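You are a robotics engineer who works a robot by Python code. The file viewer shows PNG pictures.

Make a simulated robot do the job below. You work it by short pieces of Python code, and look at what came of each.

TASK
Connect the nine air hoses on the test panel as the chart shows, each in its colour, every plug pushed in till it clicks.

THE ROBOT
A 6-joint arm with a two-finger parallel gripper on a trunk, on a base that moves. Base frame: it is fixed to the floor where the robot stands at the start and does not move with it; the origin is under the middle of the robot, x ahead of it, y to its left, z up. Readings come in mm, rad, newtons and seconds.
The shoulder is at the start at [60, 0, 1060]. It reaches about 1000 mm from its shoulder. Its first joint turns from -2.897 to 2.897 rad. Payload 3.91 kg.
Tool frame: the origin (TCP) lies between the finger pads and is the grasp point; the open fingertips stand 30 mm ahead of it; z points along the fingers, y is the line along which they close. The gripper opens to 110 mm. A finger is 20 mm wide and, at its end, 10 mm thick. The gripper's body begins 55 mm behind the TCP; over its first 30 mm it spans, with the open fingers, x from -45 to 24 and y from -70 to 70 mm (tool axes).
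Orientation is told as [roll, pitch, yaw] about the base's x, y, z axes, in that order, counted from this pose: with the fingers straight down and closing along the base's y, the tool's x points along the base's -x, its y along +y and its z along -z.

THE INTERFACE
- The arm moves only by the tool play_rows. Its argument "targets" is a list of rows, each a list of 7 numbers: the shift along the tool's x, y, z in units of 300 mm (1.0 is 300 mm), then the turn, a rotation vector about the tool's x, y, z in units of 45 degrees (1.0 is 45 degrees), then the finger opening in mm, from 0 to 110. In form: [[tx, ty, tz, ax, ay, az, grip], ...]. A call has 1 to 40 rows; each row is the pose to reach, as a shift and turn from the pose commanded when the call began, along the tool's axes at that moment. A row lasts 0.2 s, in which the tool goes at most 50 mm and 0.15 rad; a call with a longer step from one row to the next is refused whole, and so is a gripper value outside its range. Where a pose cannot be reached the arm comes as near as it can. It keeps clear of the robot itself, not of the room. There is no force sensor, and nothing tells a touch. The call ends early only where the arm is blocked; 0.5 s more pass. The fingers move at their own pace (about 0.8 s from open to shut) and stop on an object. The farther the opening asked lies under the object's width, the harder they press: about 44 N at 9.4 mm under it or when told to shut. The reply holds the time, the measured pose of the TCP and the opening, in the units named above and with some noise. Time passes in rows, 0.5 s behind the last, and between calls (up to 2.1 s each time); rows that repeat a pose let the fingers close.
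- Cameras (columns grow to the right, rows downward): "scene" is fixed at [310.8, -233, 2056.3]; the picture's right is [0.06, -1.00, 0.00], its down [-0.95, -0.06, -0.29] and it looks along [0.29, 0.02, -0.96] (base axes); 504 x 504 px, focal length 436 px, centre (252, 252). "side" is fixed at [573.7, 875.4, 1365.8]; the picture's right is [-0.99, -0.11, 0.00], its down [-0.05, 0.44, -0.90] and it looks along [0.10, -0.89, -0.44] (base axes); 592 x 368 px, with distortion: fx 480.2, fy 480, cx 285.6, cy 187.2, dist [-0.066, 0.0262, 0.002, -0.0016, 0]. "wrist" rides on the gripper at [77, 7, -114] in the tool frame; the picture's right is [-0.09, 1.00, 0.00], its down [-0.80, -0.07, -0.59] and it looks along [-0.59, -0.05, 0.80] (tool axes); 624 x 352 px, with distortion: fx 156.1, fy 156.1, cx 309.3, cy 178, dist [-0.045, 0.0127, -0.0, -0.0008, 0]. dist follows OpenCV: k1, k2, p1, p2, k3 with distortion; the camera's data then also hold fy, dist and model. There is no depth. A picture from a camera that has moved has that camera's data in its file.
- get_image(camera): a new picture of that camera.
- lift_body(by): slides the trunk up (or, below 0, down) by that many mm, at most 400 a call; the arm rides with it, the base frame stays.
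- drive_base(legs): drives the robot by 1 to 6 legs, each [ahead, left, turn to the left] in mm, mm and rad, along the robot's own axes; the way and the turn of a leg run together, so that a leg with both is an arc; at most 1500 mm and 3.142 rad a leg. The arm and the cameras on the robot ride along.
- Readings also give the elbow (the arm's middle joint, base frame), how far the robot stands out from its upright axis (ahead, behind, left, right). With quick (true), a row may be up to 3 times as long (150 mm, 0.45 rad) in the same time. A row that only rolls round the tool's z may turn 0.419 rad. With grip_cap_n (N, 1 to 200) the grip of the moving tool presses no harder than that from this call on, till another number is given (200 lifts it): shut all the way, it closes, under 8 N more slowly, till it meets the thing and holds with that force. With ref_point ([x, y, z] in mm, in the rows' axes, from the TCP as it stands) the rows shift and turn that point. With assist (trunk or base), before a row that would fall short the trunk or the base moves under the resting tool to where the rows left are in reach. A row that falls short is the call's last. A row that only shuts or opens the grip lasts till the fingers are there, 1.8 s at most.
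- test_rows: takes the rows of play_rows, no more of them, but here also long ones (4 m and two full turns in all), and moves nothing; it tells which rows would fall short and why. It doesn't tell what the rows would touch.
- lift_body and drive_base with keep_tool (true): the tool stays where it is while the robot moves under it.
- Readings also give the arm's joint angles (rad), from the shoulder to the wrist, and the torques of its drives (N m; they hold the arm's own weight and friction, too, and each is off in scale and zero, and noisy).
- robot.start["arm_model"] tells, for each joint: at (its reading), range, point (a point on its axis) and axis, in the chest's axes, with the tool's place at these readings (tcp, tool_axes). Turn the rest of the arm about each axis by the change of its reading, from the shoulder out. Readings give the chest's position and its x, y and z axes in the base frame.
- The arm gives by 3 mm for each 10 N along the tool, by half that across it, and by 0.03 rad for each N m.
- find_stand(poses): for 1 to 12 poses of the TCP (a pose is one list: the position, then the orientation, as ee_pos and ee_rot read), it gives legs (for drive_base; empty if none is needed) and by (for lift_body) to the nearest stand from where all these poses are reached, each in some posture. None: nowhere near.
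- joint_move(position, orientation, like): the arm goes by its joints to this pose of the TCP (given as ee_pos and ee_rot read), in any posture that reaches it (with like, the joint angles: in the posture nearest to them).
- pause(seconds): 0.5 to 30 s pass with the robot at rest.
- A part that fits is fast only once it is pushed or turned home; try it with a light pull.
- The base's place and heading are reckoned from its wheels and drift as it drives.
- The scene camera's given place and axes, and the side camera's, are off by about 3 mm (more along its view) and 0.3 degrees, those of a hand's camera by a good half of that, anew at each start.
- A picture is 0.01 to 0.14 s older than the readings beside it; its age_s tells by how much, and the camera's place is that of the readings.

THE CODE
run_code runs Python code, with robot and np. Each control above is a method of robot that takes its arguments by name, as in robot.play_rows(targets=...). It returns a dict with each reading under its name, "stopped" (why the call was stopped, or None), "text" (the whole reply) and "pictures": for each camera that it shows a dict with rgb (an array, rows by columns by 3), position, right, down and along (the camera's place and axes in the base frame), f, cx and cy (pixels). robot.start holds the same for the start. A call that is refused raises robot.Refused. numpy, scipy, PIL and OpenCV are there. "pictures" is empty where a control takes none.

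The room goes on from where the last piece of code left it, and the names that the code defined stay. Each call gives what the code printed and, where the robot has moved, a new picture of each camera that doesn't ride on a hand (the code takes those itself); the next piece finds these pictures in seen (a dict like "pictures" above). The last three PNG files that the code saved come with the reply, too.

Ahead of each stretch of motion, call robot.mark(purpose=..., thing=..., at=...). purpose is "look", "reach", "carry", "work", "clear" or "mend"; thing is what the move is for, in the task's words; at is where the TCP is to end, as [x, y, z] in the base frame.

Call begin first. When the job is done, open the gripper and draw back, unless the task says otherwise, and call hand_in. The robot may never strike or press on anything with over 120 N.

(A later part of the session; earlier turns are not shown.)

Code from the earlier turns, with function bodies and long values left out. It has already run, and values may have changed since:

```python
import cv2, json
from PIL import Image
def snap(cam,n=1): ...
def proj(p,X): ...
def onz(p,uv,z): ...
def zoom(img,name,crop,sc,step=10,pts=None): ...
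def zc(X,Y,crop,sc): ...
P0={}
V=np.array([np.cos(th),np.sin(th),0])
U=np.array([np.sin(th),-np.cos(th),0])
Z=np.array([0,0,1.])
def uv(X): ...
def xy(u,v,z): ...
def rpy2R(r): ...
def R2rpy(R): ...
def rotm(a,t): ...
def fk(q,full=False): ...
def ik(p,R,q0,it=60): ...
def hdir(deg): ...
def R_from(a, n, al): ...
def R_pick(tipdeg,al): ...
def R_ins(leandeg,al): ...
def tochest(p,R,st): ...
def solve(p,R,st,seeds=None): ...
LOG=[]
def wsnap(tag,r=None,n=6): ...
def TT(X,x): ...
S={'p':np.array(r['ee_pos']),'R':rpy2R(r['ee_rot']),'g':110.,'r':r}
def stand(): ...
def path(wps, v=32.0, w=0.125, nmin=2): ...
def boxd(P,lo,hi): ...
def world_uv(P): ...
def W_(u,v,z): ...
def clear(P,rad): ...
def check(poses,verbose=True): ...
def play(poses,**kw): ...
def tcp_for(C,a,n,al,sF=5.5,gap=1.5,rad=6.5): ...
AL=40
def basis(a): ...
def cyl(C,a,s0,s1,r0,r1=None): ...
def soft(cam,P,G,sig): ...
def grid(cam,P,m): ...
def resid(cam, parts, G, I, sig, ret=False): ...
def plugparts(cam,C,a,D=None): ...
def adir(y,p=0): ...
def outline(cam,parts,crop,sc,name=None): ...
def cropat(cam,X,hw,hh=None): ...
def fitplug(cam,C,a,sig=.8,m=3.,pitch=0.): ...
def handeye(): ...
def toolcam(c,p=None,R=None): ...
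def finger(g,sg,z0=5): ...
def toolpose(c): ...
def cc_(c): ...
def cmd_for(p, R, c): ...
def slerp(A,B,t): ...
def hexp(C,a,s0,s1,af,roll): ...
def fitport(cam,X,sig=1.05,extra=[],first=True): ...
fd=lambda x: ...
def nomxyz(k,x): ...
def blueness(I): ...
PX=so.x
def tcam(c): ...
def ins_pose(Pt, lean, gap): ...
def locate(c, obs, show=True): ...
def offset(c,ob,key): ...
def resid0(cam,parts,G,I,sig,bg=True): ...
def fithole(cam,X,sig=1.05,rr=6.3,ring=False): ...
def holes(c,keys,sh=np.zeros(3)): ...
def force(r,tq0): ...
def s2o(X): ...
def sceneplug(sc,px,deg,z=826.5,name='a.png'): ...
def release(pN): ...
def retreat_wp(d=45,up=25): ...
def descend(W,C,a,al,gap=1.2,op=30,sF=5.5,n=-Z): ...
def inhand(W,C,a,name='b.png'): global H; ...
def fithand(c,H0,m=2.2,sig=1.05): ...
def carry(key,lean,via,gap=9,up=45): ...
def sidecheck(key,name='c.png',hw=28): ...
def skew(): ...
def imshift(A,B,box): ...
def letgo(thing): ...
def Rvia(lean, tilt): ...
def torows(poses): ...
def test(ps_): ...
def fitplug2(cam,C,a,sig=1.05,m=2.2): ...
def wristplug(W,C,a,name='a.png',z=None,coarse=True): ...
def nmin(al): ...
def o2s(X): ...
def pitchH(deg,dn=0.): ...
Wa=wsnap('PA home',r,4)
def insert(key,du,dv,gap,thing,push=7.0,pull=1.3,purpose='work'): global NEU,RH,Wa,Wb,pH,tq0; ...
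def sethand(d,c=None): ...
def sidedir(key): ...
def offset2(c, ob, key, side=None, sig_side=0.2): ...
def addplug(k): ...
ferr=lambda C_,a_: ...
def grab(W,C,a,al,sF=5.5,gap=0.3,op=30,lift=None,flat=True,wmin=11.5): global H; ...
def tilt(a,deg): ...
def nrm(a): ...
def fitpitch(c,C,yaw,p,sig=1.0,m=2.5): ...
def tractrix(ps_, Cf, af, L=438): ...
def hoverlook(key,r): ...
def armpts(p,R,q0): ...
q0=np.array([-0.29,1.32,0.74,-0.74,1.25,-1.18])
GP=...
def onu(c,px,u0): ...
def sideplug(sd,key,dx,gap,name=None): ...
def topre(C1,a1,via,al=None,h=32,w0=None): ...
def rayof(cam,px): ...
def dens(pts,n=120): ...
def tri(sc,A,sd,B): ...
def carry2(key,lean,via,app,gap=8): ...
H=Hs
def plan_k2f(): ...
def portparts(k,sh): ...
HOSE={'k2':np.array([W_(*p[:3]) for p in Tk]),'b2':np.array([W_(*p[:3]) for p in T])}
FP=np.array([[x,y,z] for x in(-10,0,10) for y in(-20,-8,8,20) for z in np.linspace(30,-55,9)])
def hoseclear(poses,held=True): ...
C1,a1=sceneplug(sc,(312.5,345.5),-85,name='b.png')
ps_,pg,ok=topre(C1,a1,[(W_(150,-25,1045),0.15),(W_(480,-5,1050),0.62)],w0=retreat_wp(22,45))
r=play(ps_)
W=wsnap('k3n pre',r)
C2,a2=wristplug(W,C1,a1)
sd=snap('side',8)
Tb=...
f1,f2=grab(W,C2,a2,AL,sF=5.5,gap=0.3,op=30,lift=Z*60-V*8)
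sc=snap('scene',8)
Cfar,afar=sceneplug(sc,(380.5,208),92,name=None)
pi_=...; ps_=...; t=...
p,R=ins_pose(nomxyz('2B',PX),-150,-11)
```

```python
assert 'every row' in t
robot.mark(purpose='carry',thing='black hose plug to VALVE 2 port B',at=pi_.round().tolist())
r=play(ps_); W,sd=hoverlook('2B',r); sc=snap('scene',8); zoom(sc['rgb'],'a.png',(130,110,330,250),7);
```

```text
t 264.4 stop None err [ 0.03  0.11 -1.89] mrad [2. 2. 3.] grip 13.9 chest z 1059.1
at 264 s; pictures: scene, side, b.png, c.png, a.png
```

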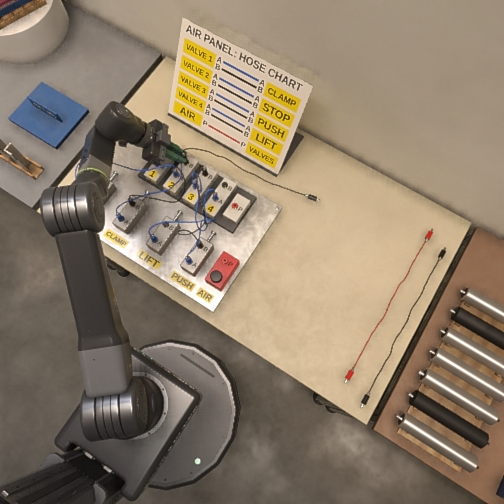

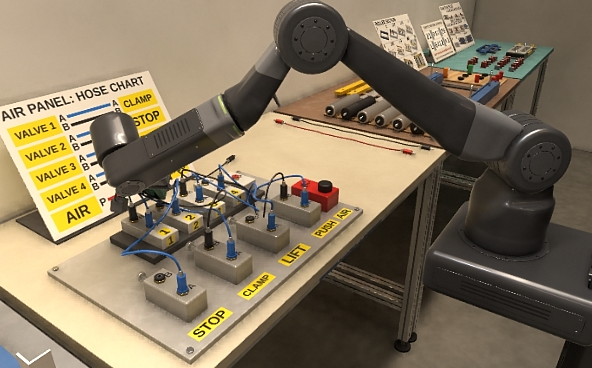

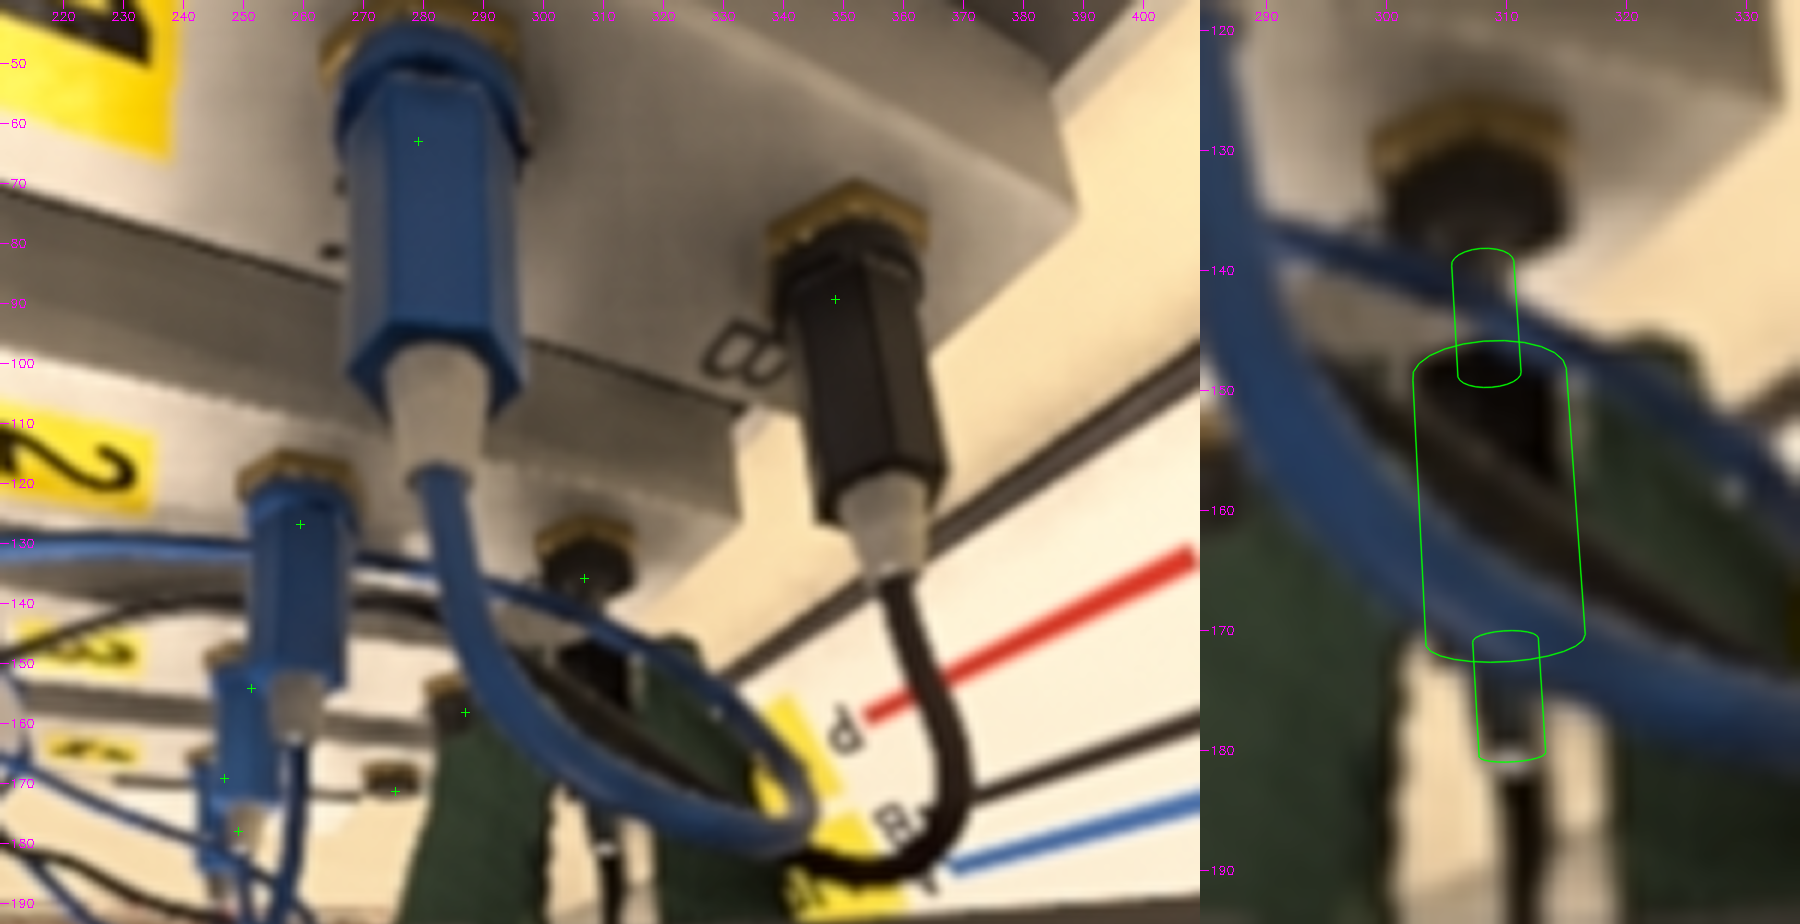

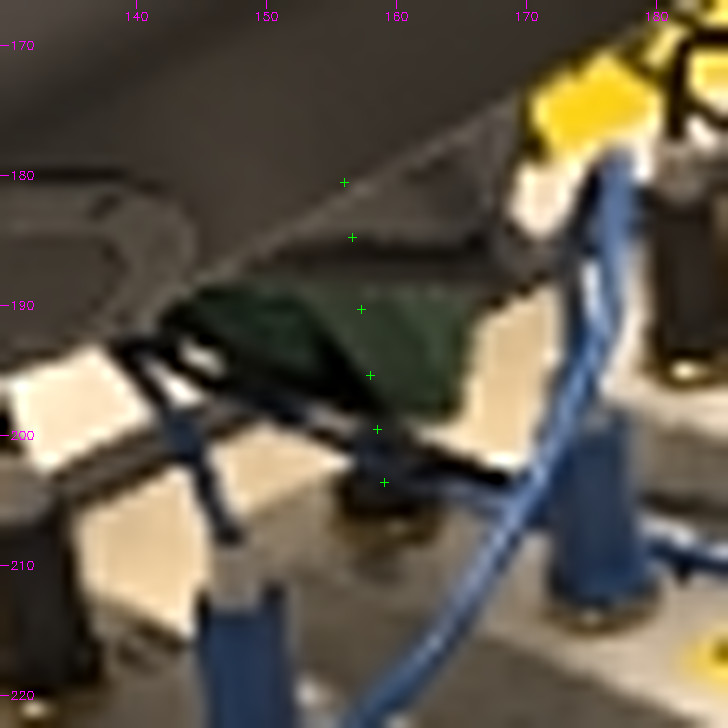

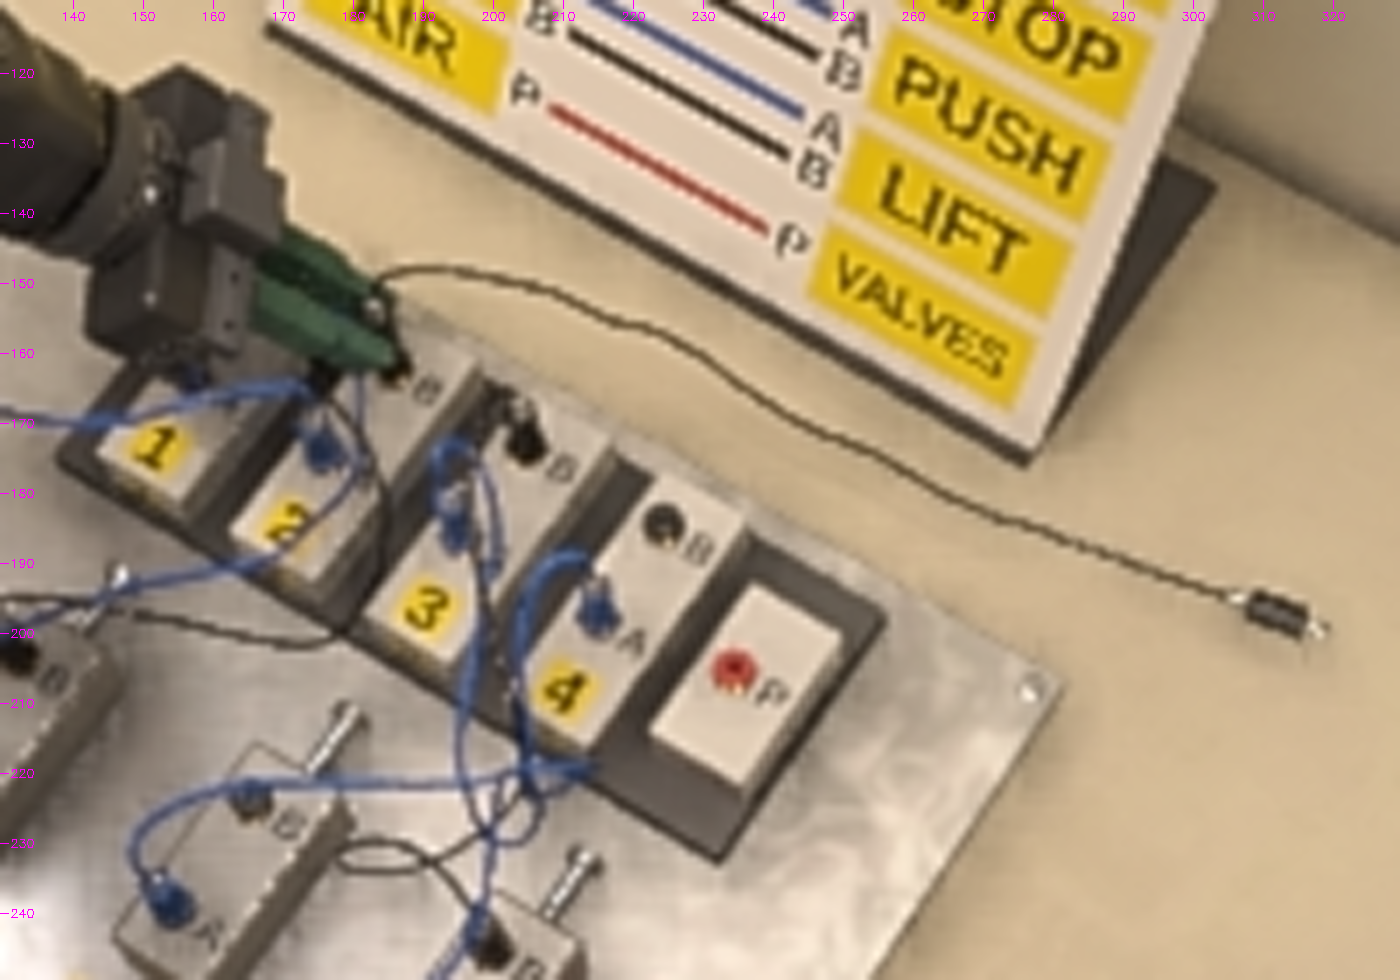

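```python
c=cc_(W); X=nomxyz('2B',PX); e=hdir(-150); l_=np.cross(Z,e)
sc=snap('scene',16); zoom(sc['rgb'],'a.png',(165,145,200,185),24,step=5)
for px in((322,149.8),(316,146.8),(308,143.5),(296,139.3),(285,136),(272,133),(240,130.5)):
    d_=rayof(c,px); out=[]
    for al_ in(5,10,15,20,25):
        t_=(al_-(c['position']-X)@e)/(d_@e); P=c['position']+d_*t_; sp=proj(sc,P0['2B']+(P-X))[0]
        out.append('a%d lat%.0f z%.0f sc(%.1f,%.1f)'%(al_,(P-X)@l_,P[2]-X[2],*sp))
    print(px,' | '.join(out))
ob={'2B':((307.5,136.3),.4),'2A':((259.5,126.8),.7),'1B':((349.3,89),.9),'4B':((275.3,171.3),.6)}
d=offset2(W,ob,'2B')
```

```text
(322, 149.8) a5 lat-15 z20 sc(183.2,154.1) | a10 lat-15 z22 sc(181.4,153.7) | a15 lat-14 z24 sc(179.6,153.3) | a20 lat-14 z27 sc(177.8,153.0) | a25 lat-14 z29 sc(176.0,152.6)
(316, 146.8) a5 lat-9 z16 sc(183.2,156.5) | a10 lat-9 z18 sc(181.4,156.0) | a15 lat-9 z21 sc(179.6,155.6) | a20 lat-9 z23 sc(177.8,155.1) | a25 lat-9 z25 sc(176.0,154.7)
(308, 143.5) a5 lat-1 z12 sc(183.2,159.6) | a10 lat-1 z14 sc(181.4,159.1) | a15 lat-1 z17 sc(179.6,158.5) | a20 lat-2 z19 sc(177.8,158.0) | a25 lat-2 z22 sc(176.0,157.4)
(296, 139.3) a5 lat12 z6 sc(183.2,164.3) | a10 lat11 z8 sc(181.4,163.6) | a15 lat10 z11 sc(179.6,162.9) | a20 lat9 z14 sc(177.8,162.2) | a25 lat9 z16 sc(176.0,161.5)
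(285, 136) a5 lat23 z1 sc(183.1,168.6) | a10 lat22 z4 sc(181.3,167.8) | a15 lat21 z6 sc(179.5,166.9) | a20 lat20 z9 sc(177.7,166.1) | a25 lat19 z12 sc(175.9,165.3)
(272, 133) a5 lat37 z-4 sc(182.9,173.7) | a10 lat36 z-1 sc(181.2,172.7) | a15 lat34 z2 sc(179.4,171.7) | a20 lat33 z5 sc(177.6,170.7) | a25 lat31 z8 sc(175.8,169.7)
(240, 130.5) a5 lat74 z-11 sc(182.2,185.7) | a10 lat71 z-8 sc(180.5,184.3) | a15 lat68 z-4 sc(178.7,182.9) | a20 lat65 z-1 sc(176.9,181.5) | a25 lat63 z2 sc(175.2,180.1)
x [ 0.25  0.57  0.83 -1.16  0.56 -0.29  0.  ] res [-0.5 -0.6  0.2  0.4  0.2  0.6  0.3  0.3] 0.0
port - tip: u 0.24 v -0.57 z -4.06  side px 0.26
at 264 s; pictures: a.png
```

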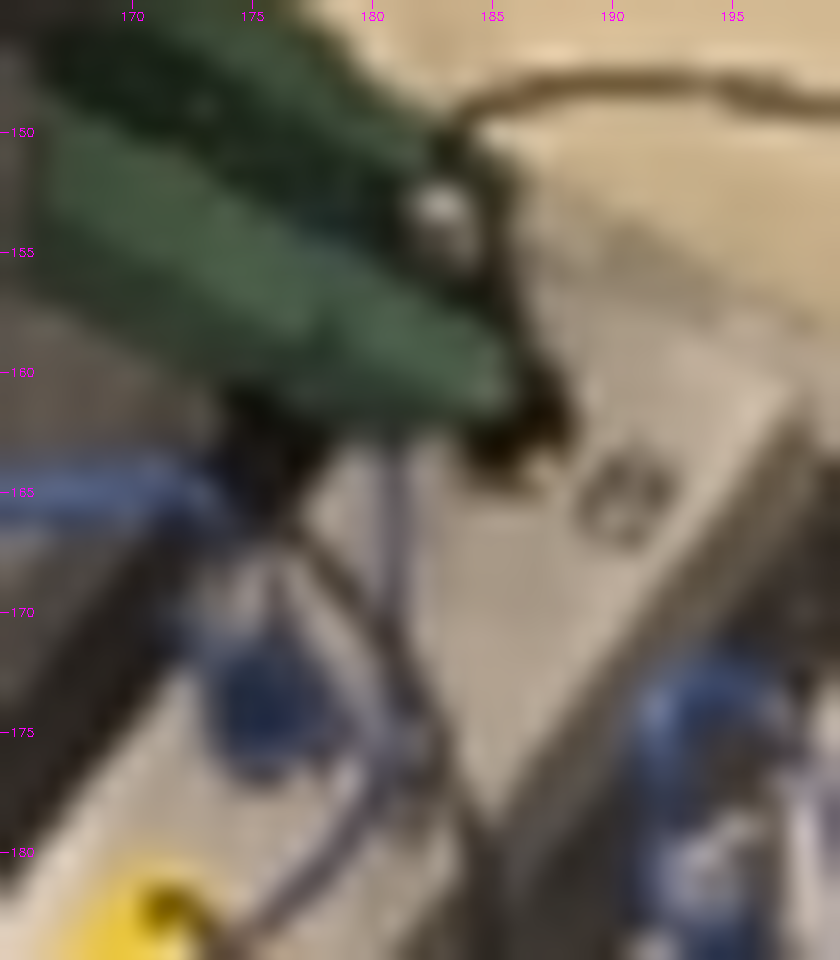

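```python
ok=insert('2B',0.3,-0.55,4.0,'black hose plug in VALVE 2 port B',push=7.5,pull=2.6); print(ok)
Image.fromarray(np.hstack([zoom(cv2.convertScaleAbs(l['rgb'],alpha=2.0),None,(275,115,345,190),11) for l in(Wa,LOG[-1])])).save('a.png')
sc=snap('scene',8); C1,a1=sceneplug(sc,(312,197.5),12,name='b.png'); print(world_uv(C1)); d0=np.degrees(np.arctan2(a1@V,a1@U))
for al in(40,44,48):
    pg,Rg=tcp_for(C1,a1,-Z,al,gap=0.3,sF=5); q,A=armpts(pg,Rg,q0)
    print(al,'hand %.1f %s'%clear(GP@Rg.T+pg,0),'arm %.1f %s'%clear(A,55))
```

```text
t 265.5 stop None err [-0.15 -0.89  0.61] mrad [-2. -2.  5.] grip 13.9 chest z 1059.1
entering 7.6 N give 2.5
t 266.2 stop None err [ 0.55 -0.29  7.11] mrad [-9. -3.  1.] grip 13.9 chest z 1059.1
push 24.0 N give 9.0 [-1.58, -25.18, -0.02, -4.15, 1.76, -0.91, -0.01]
t 266.8 stop None err [ 0.75 -0.69 -3.89] mrad [3. 2. 1.] grip 13.9 chest z 1059.0
pull -5.5 N give -2.0 [-0.55, -45.76, -0.06, -10.58, -1.67, 0.81, -0.09] port shift px (0.0, -0.5, 0.9)
True
scene plug uv [548.85 376.51 826.5 ] dir 12.6 e 11.4
[[547.07 380.16 824.5 ]]
40 hand 3.9 chart arm 6.2 valves
44 hand 8.8 chart arm 20.4 valves
48 hand 14.5 chart arm 33.9 chart
at 267 s; pictures: scene, side, c.png, a.png, b.png
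```

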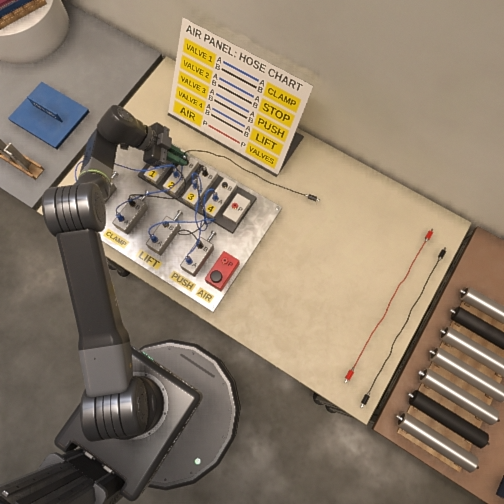

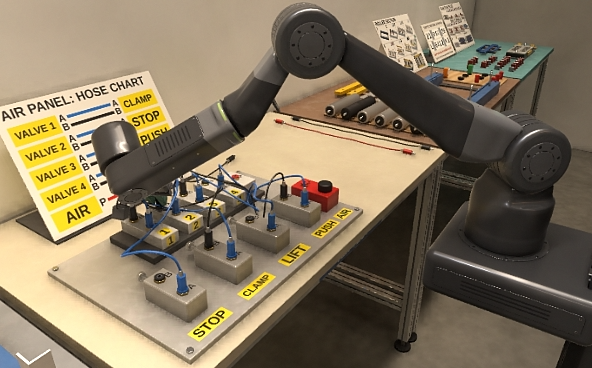

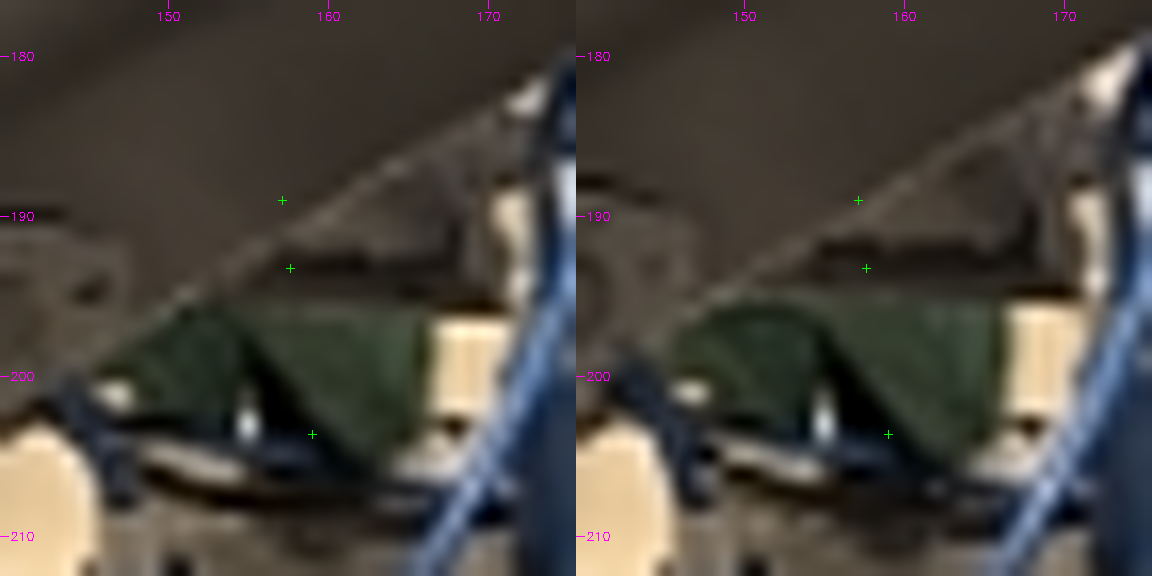

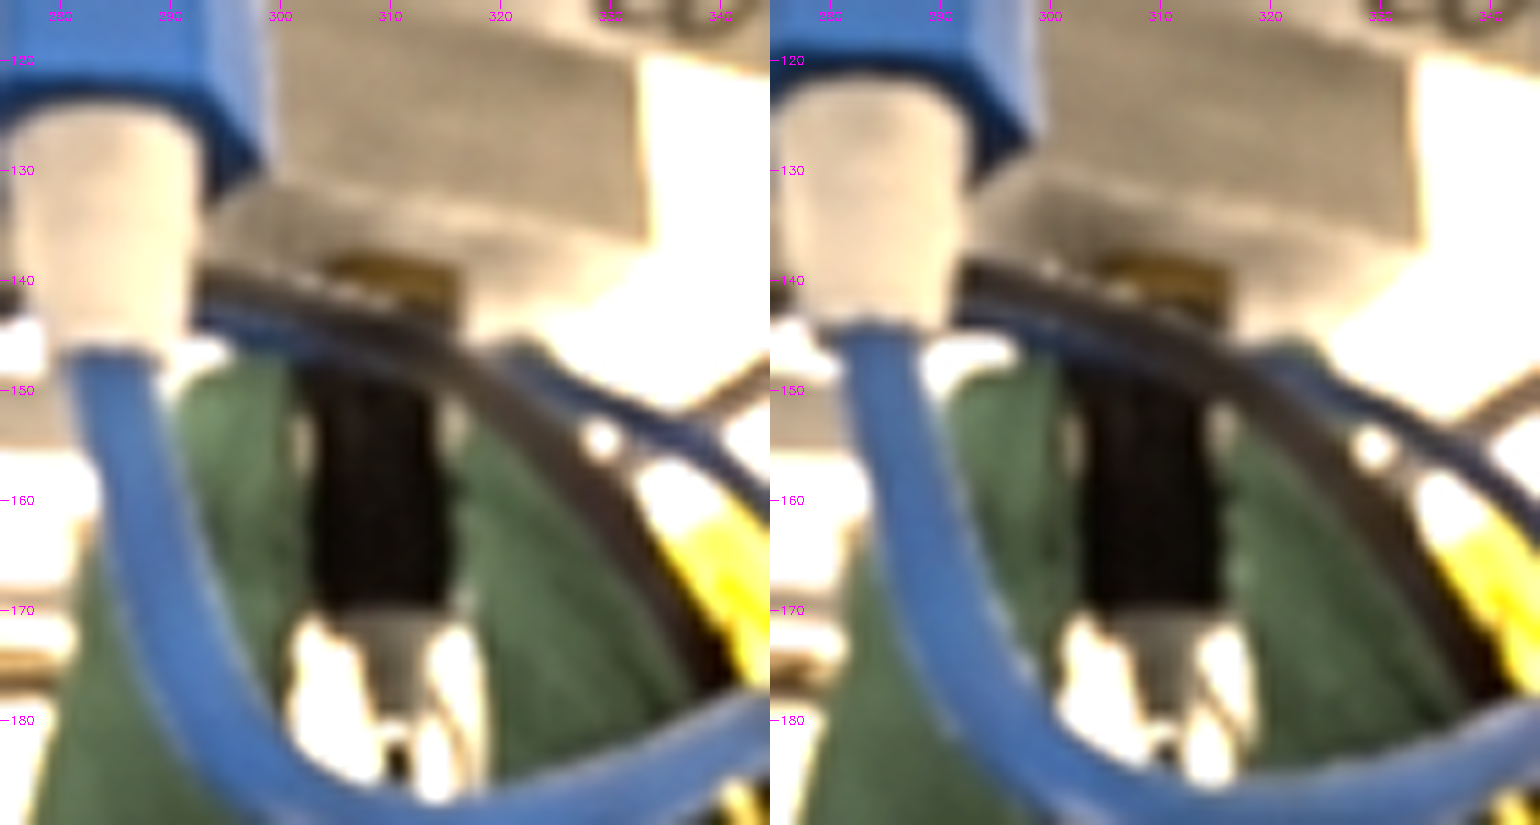

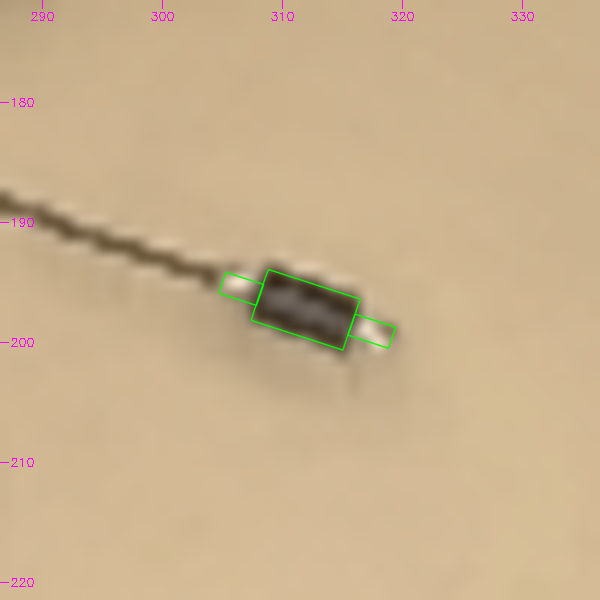

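```python
addplug('2B'); AL2=48; aH=hdir(d0+3)
pg,Rg=tcp_for(C1,aH,-Z,AL2,gap=0.3,sF=4.6); pre=pg+Z*36-aH*8
letgo('black hose plug in VALVE 2 port B')
w0=retreat_wp(22,50); print(world_uv(w0[0]))
wp=[w0,(W_(160,240,1075),Rvia(-130,-30),32.),(W_(355,280,1085),Rvia(-52,3),30.),(pre+Z*60-aH*15,Rvia(d0-4,35),30.),(pre,Rg,30.)]
ps_=path(wp); w,mm,q=check(ps_); hoseclear(ps_,False); assert test(ps_) and w[0]>12
robot.mark(purpose='reach',thing='second plug of the black hose from VALVE 2 B',at=pg.round().tolist())
r=play(ps_); W=wsnap('k3f pre',r); C2,a2=wristplug(W,C1,a1)
sd=snap('side',8); zoom(sd['rgb'],'c.png',(110,120,290,260),8); sc=snap('scene',8); zoom(sc['rgb'],'b.png',(110,120,260,250),8);
```

```text
t 267.6 stop None err [-1.95 -0.99  0.11] mrad [3. 2. 5.] grip 31.6 chest z 1060.9
[[141.09 233.8  978.87]]
rows 30 clear (25.4, 'hand', 'chart', 29) jointmargin 0.34 maxdq 0.18 min|q5| 1.14 q [-0.16  1.34  0.71 -0.82  1.14 -1.31]
('k2', 'hand') (8, 1, [144.0, 268.0, 956.0])
('k2', 'arm') (70, 0, [109.0, 254.0, 945.0])
('b2', 'hand') (2, 0, [112.0, 241.0, 948.0])
('b2', 'arm') (51, 0, [99.0, 216.0, 945.0])
('b3', 'hand') (6, 0, [132.0, 146.0, 961.0])
('b3', 'arm') (61, 0, [138.0, 150.0, 964.0])
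every row is in reach
t 273.9 stop None err [ 0.01 -1.03 -1.39] mrad [ 2.  1. -3.] grip 29.8 chest z 1060.2
wrist plug [548.36 381.21 824.4 ] moved [ 0.31 -1.64  0.  ] dir 11.0 (was 12.8) e 12.8
cam-cmd [ 0.24 -2.94 -0.71] ee-cmd [ 0.01 -1.03 -1.39]
at 274 s; pictures: scene, side, a.png, c.png, b.png
```

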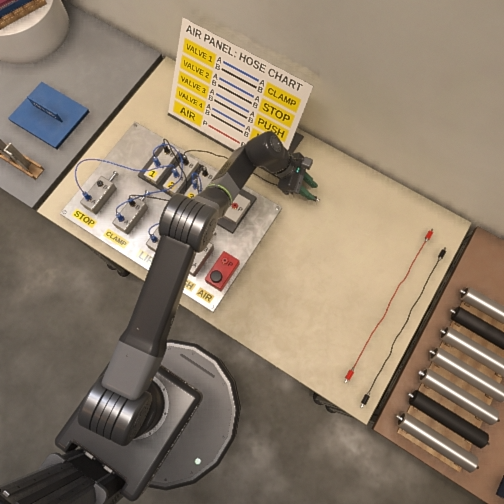

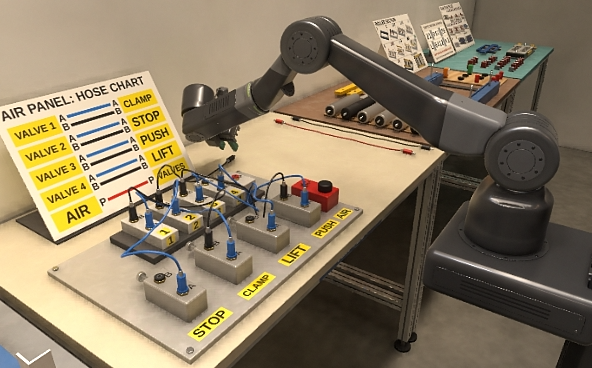

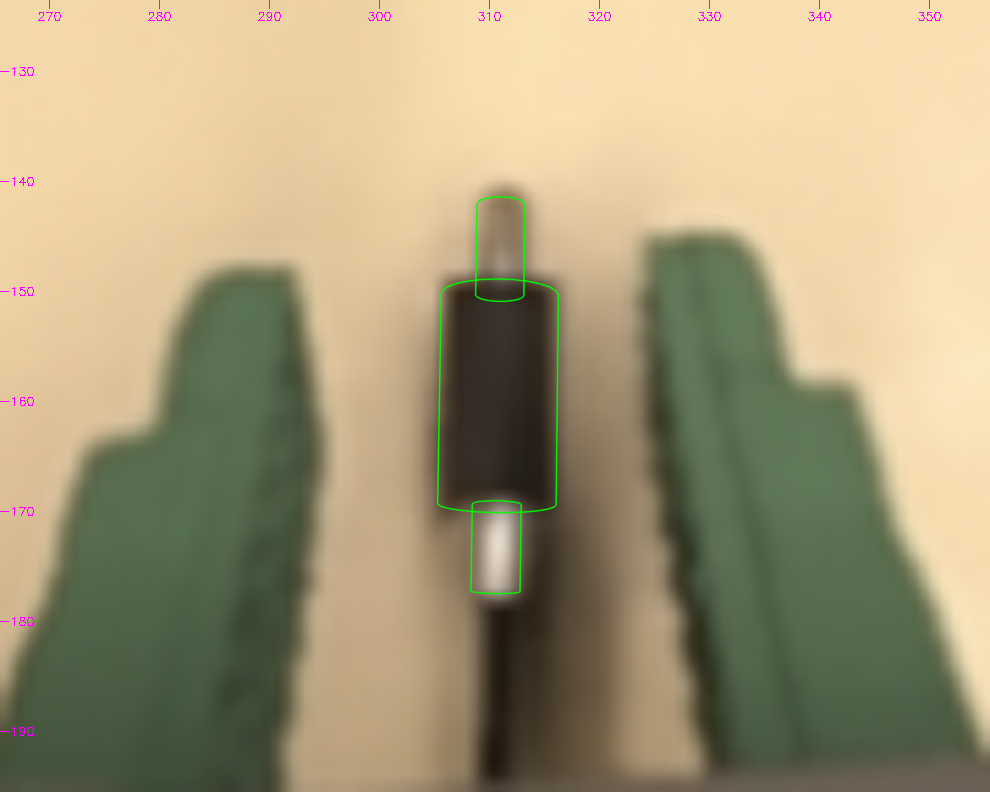

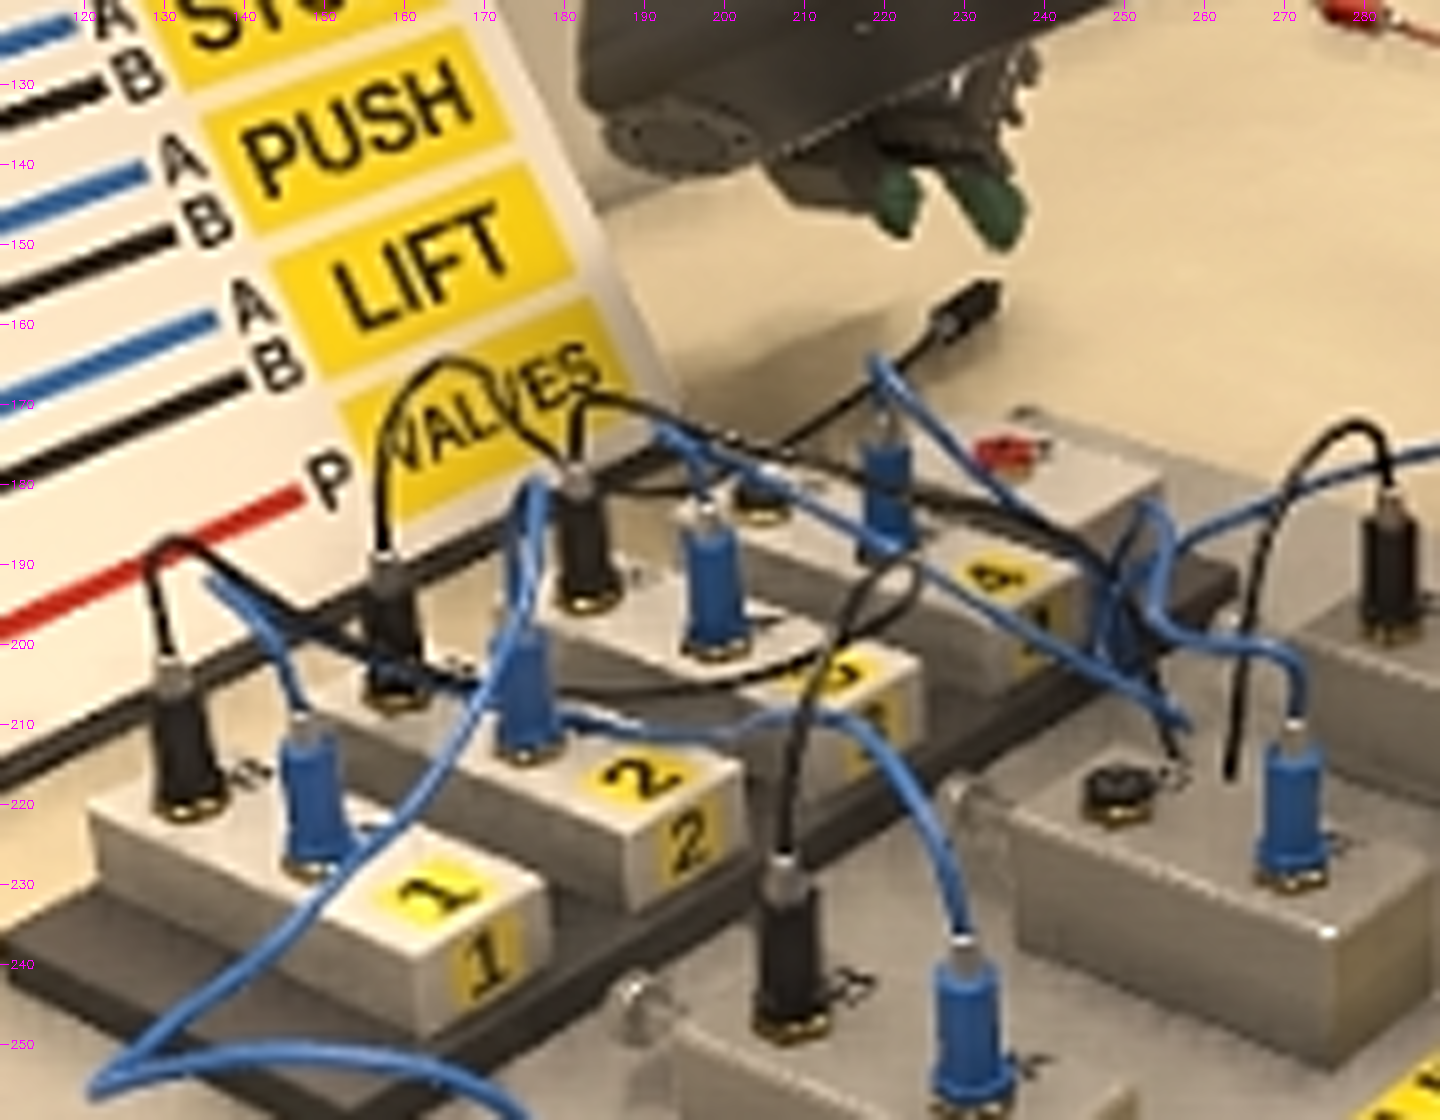

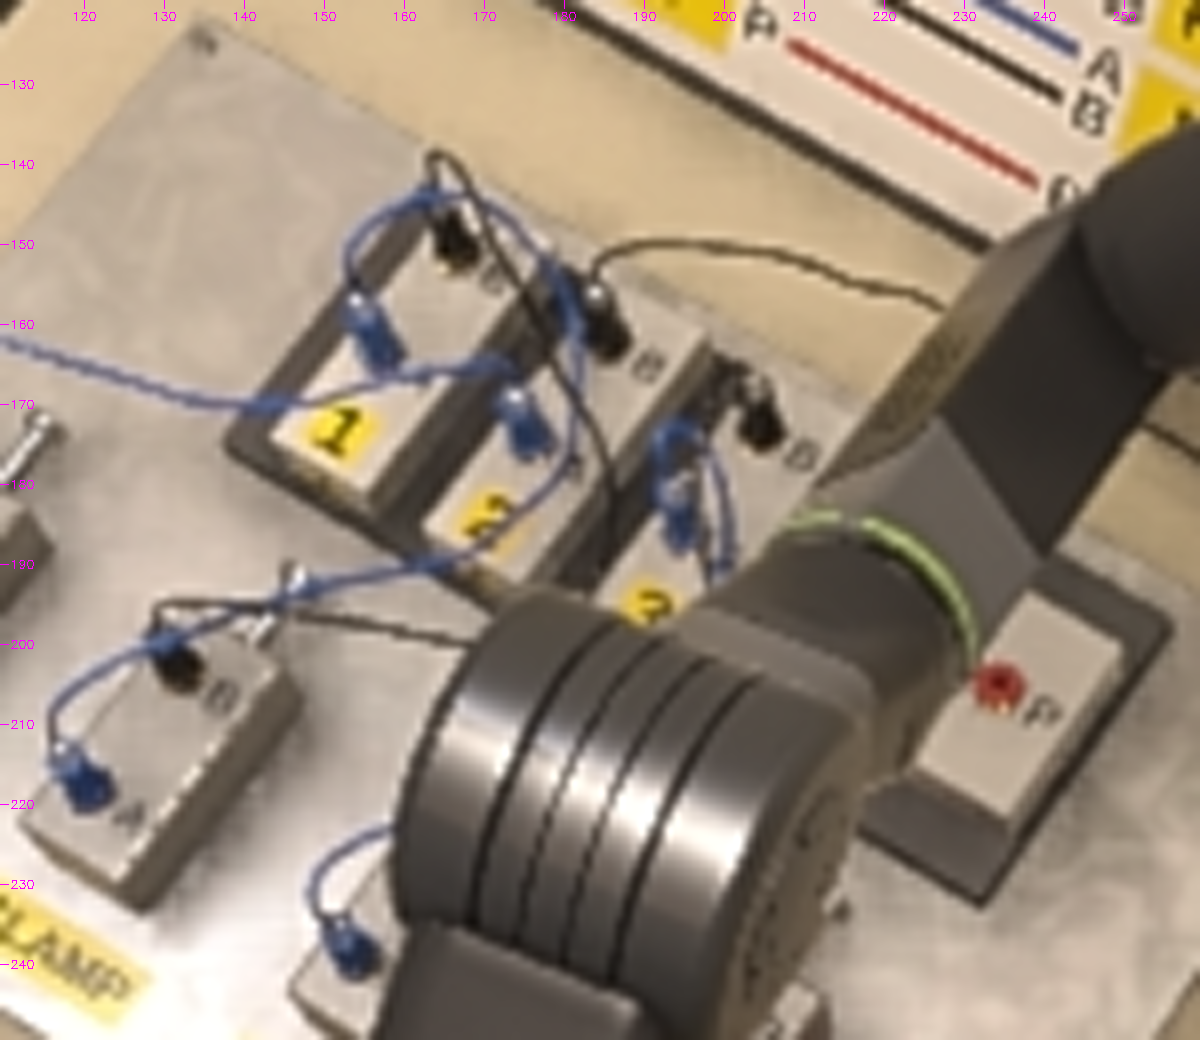

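```python
aH=hdir(14.5); pg,Rg=tcp_for(C2,aH,-Z,AL2,gap=0.3,sF=4.6); cl=clear(GP@Rg.T+pg,0); print(cl); assert cl[0]>12
f1,f2=grab(W,C2,aH,AL2,sF=4.6,gap=0.3,op=30,lift=Z*75-aH*10-V*12)
H0={k:v.copy() for k,v in H.items()}; sethand((f1+f2)/2); print(world_uv(S['p']))
H['C']=H['C']-H['a']*0.7
top=W_(171,252,945)
for lean in(-172,-195):
    ps_,pi_,t=carry2('SB',lean,[(W_(495,330,1075),Rvia(4,20)),(W_(390,280,1195),Rvia(-35,-8)),(W_(180,195,1210),Rvia(-95,-26)),(W_(25,95,1075),Rvia(lean+18,-43))],[(6,3,45)])
    print([int(np.linalg.norm(p+R@(H['C']-H['a']*22)-top)) for p,R,g in ps_])
    p,R=ins_pose(nomxyz('SB',PX),lean,-11); print(clear(GP@R.T+p,0)); hoseclear(ps_+[(p,R,0)])
```

```text
(np.float64(14.94866623663212), 'chart')
rows 3 clear (13.7, 'hand', 'chart', 2) jointmargin 0.65 maxdq 0.03 min|q5| 1.13 q [-0.15  1.4   0.68 -0.83  1.13 -1.27]
t 274.9 stop None err [ 0.61 -0.76 -0.72] mrad [4. 0. 3.] grip 29.8 chest z 1060.2
t 275.6 stop None err [ 0.71 -0.96 -0.42] mrad [-0.  2.  5.] grip 13.9 chest z 1060.2
n raw 22.9 min 21.7 s 15.5 [0.24, -42.89, -0.02, -9.46, -1.15, 0.25, -0.03]
t 277.0 stop None err [-1.46 -0.04  1.48] mrad [3. 1. 3.] grip 13.8 chest z 1060.2
tip fit closed (array([0.05, 1.25]), np.float64(7.723966897783403)) lifted (array([0.2 , 1.43]), np.float64(6.27759598981265))
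tip y -0.08 rear y -0.32 skew 0.3 deg {'a': array([0.74, 0.01, 0.67]), 'C': array([-2.91, -0.19, 28.29])}
[[521.17 361.3  922.92]]
rows 36 clear (57.2, 'hand', 'chart', 0) jointmargin -0.01 maxdq 0.20 min|q5| 1.20 q [-1.06  1.42  0.41 -0.5   1.99  2.45]
every row is in reach
[359, 353, 347, 343, 339, 336, 334, 332, 330, 327, 324, 317, 308, 299, 289, 281, 273, 268, 265, 263, 264, 264, 260, 255, 248, 241, 236, 233, 232, 235, 240, 247, 254, 258, 261, 262]
(np.float64(48.90441926727468), 'pSA')
('k2', 'hand') (114, 34, [118.0, 58.0, 915.0])
('k2', 'arm') (109, 0, [237.0, 209.0, 989.0])
('b2', 'hand') (110, 32, [119.0, 19.0, 948.0])
('b2', 'arm') (183, 36, [119.0, 14.0, 944.0])
('b3', 'hand') (1, 34, [-52.0, 71.0, 944.0])
('b3', 'arm') (46, 36, [-49.0, 53.0, 952.0])
no ik at row 36
no ik at row 37
no ik at row 38
rows 39 clear (46.5, 'arm', 'pSA', 38) jointmargin -0.49 maxdq 0.22 min|q5| 1.20 q [-0.99  1.74 -0.32 -0.38  2.5   2.62]
would fall short: row 33, 34, 35, 36, 37, 38, 39 (row 33: joint 5 at its end (1 is at the shoulder); short by 23.0 mm and 0.14 rad; no clear posture reaches the last pose from here; it does with the base 71.0 mm ahead and 71.0 to the left; it does with the tool turned by [0.384, -0.367, 0.0] rad about the base axes; with assist the robot looks for a place from which the rows are in reach)
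[359, 352, 347, 343, 339, 336, 334, 332, 330, 327, 323, 317, 308, 298, 288, 279, 272, 267, 264, 263, 264, 264, 263, 261, 257, 253, 249, 244, 240, 237, 236, 236, 239, 243, 248, 254, 258, 261, 262]
(np.float64(65.28124510152145), 'pSA')
('k2', 'hand') (111, 37, [118.0, 58.0, 915.0])
('k2', 'arm') (109, 0, [237.0, 209.0, 989.0])
('b2', 'hand') (116, 35, [119.0, 19.0, 948.0])
('b2', 'arm') (116, 38, [118.0, 10.0, 937.0])
('b3', 'hand') (2, 38, [-52.0, 63.0, 947.0])
('b3', 'arm') (45, 38, [-22.0, 14.0, 950.0])
at 277 s; pictures: scene, side, a.png
```

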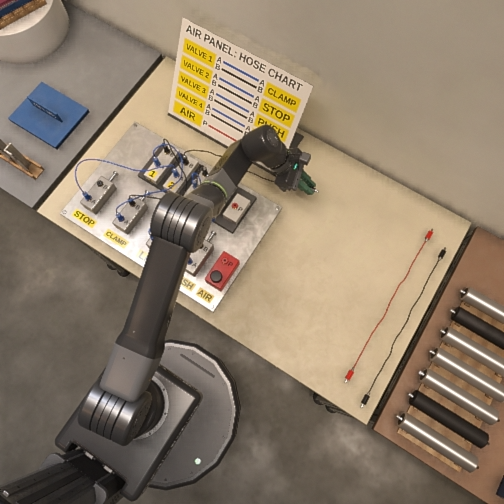

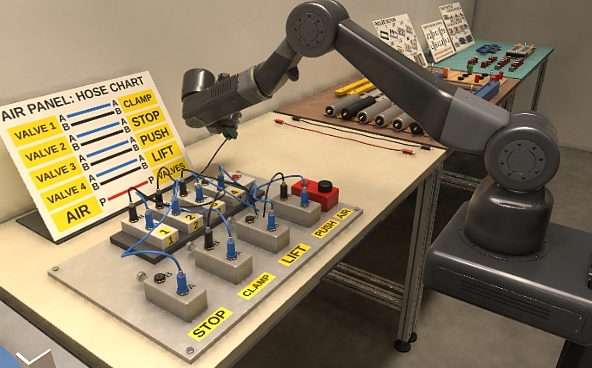

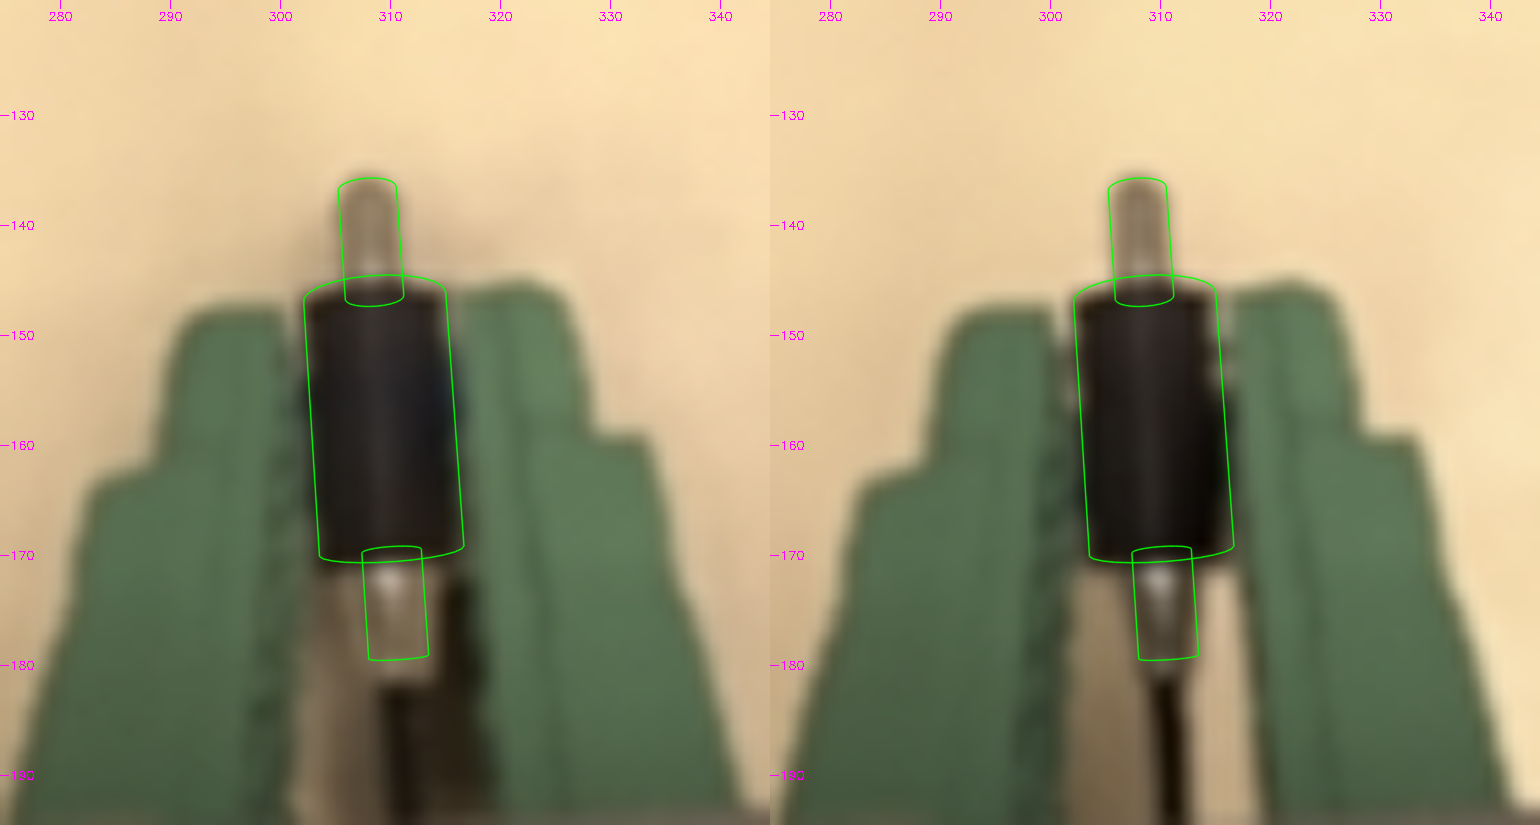

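```python
sc=snap('scene',8); sd=snap('side',8)
Tk=tri(sc,[(129.3,198),(129,195.5),(134,195),(145,196.5),(160,200),(172,202),(180,199),(185,188),(185,177),(178,163),(170,147),(164,138.5),(163.3,143)],sd,[(207.5,226),(209,210),(214,197),(220,190.5),(224,190),(222,195),(212,201),(195,205.5),(180,206),(163,204),(146,197),(132,187),(128.3,190),(130.3,201)])
print(Tk[::10].round()); HOSE['k2']=np.array([W_(*p[:3]) for p in Tk])
for lean in(-15,-5,10,22):
    ps_,pi_,t=carry2('SB',lean,[(W_(495,335,1070),0.14),(W_(395,280,1200),0.4),(W_(190,180,1215),0.72),(W_(40,68,1060),0.95)],[(0,0,45)])
    p,R=ins_pose(nomxyz('SB',PX),lean,-11); print(lean,clear(GP@R.T+p,0)); hoseclear(ps_+[(p,R,0)])
```

```text
[[119.  58. 917.   1.]
 [127.  58. 942.   0.]
 [151.  68. 954.   0.]
 [179.  79. 955.   0.]
 [203.  91. 944.   1.]
 [223. 106. 924.   3.]
 [236. 133. 902.   0.]
 [228. 163. 882.   1.]
 [212. 190. 875.   1.]
 [196. 213. 873.   0.]
 [173. 227. 882.   1.]
 [148. 239. 898.   0.]
 [129. 249. 920.   0.]
 [110. 255. 940.   1.]
 [ 99. 252. 922.   1.]]
rows 31 clear (17.6, 'hand', 'pCA', 30) jointmargin 0.36 maxdq 0.17 min|q5| 0.47 q [-0.68  0.85  1.42  1.29  0.47 -1.71]
every row is in reach
-15 (np.float64(1.7288767177431055), 'pCA')
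('k2', 'hand') (17, 31, [129.0, 58.0, 946.0])
('k2', 'arm') (17, 31, [129.0, 58.0, 946.0])
('b2', 'hand') (4, 30, [124.0, 27.0, 951.0])
('b2', 'arm') (1, 31, [124.0, 27.0, 951.0])
('b3', 'hand') (23, 28, [-30.0, 22.0, 954.0])
('b3', 'arm') (77, 31, [120.0, 139.0, 955.0])
rows 31 clear (21.7, 'hand', 'pCB', 30) jointmargin 0.32 maxdq 0.12 min|q5| 0.63 q [-0.65  0.88  1.36  1.19  0.63 -1.75]
every row is in reach
-5 (np.float64(6.2970369925712015), 'pCB')
('k2', 'hand') (10, 31, [125.0, 57.0, 934.0])
('k2', 'arm') (7, 31, [131.0, 59.0, 947.0])
('b2', 'hand') (3, 30, [133.0, 47.0, 949.0])
('b2', 'arm') (2, 31, [128.0, 37.0, 950.0])
('b3', 'hand') (24, 28, [-28.0, 20.0, 953.0])
('b3', 'arm') (57, 31, [120.0, 139.0, 955.0])
rows 31 clear (22.1, 'hand', 'pCB', 30) jointmargin 0.25 maxdq 0.09 min|q5| 0.87 q [-0.61  0.93  1.24  1.06  0.87 -1.82]
every row is in reach
10 (np.float64(7.89980575846129), 'pCB')
('k2', 'hand') (4, 30, [134.0, 61.0, 948.0])
('k2', 'arm') (5, 31, [142.0, 64.0, 952.0])
('b2', 'hand') (2, 31, [139.0, 59.0, 946.0])
('b2', 'arm') (11, 31, [137.0, 56.0, 947.0])
('b3', 'hand') (7, 31, [66.0, 135.0, 919.0])
('b3', 'arm') (29, 31, [120.0, 139.0, 955.0])
rows 31 clear (27.2, 'hand', 'pCA', 30) jointmargin 0.18 maxdq 0.09 min|q5| 1.06 q [-0.6   0.99  1.12  0.97  1.06 -1.87]
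every row is in reach
22 (np.float64(16.256805920446507), 'pCB')
('k2', 'hand') (13, 31, [129.0, 58.0, 946.0])
('k2', 'arm') (19, 31, [145.0, 66.0, 953.0])
('b2', 'hand') (4, 31, [127.0, 33.0, 951.0])
('b2', 'arm') (24, 31, [142.0, 68.0, 942.0])
('b3', 'hand') (7, 31, [52.0, 131.0, 918.0])
('b3', 'arm') (10, 31, [120.0, 139.0, 955.0])
at 277 s; pictures: scene, side
```

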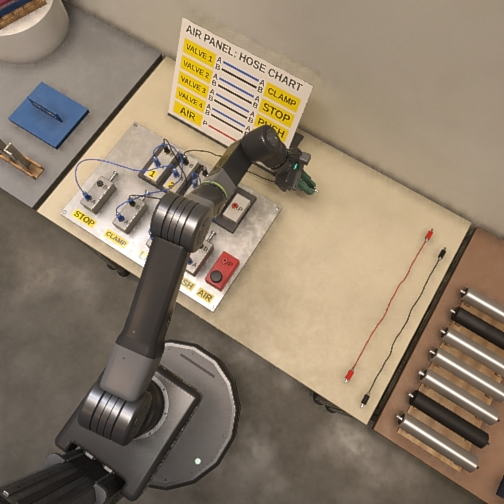

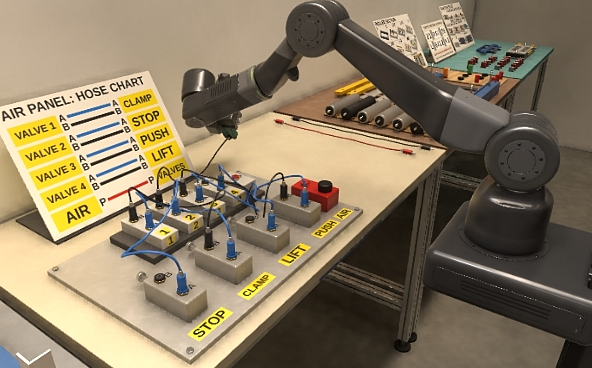

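```python
zoom(sc['rgb'],'a.png',(0,70,130,240),7)
Ws=[l for l in LOG if l['tag']=='SA hover'][-1]; zoom(Ws['rgb'],'b.png',(240,110,440,215),8)
zoom(sd['rgb'],'c.png',(0,280,160,368),8)
for px in((42,172),(30,176),(12,160),(0,143)): print(px,[world_uv(s2o(onz(sc,px,z)))[0].round().tolist() for z in(800,900)])
```

```text
(42, 172) [[-232.0, 6.0, 798.0], [-159.0, -9.0, 898.0]]
(30, 176) [[-255.0, -25.0, 798.0], [-180.0, -38.0, 898.0]]
(12, 160) [[-342.0, -13.0, 798.0], [-260.0, -27.0, 898.0]]
(0, 143) [[-417.0, 13.0, 798.0], [-329.0, -2.0, 898.0]]
at 277 s; pictures: a.png, b.png, c.png
```

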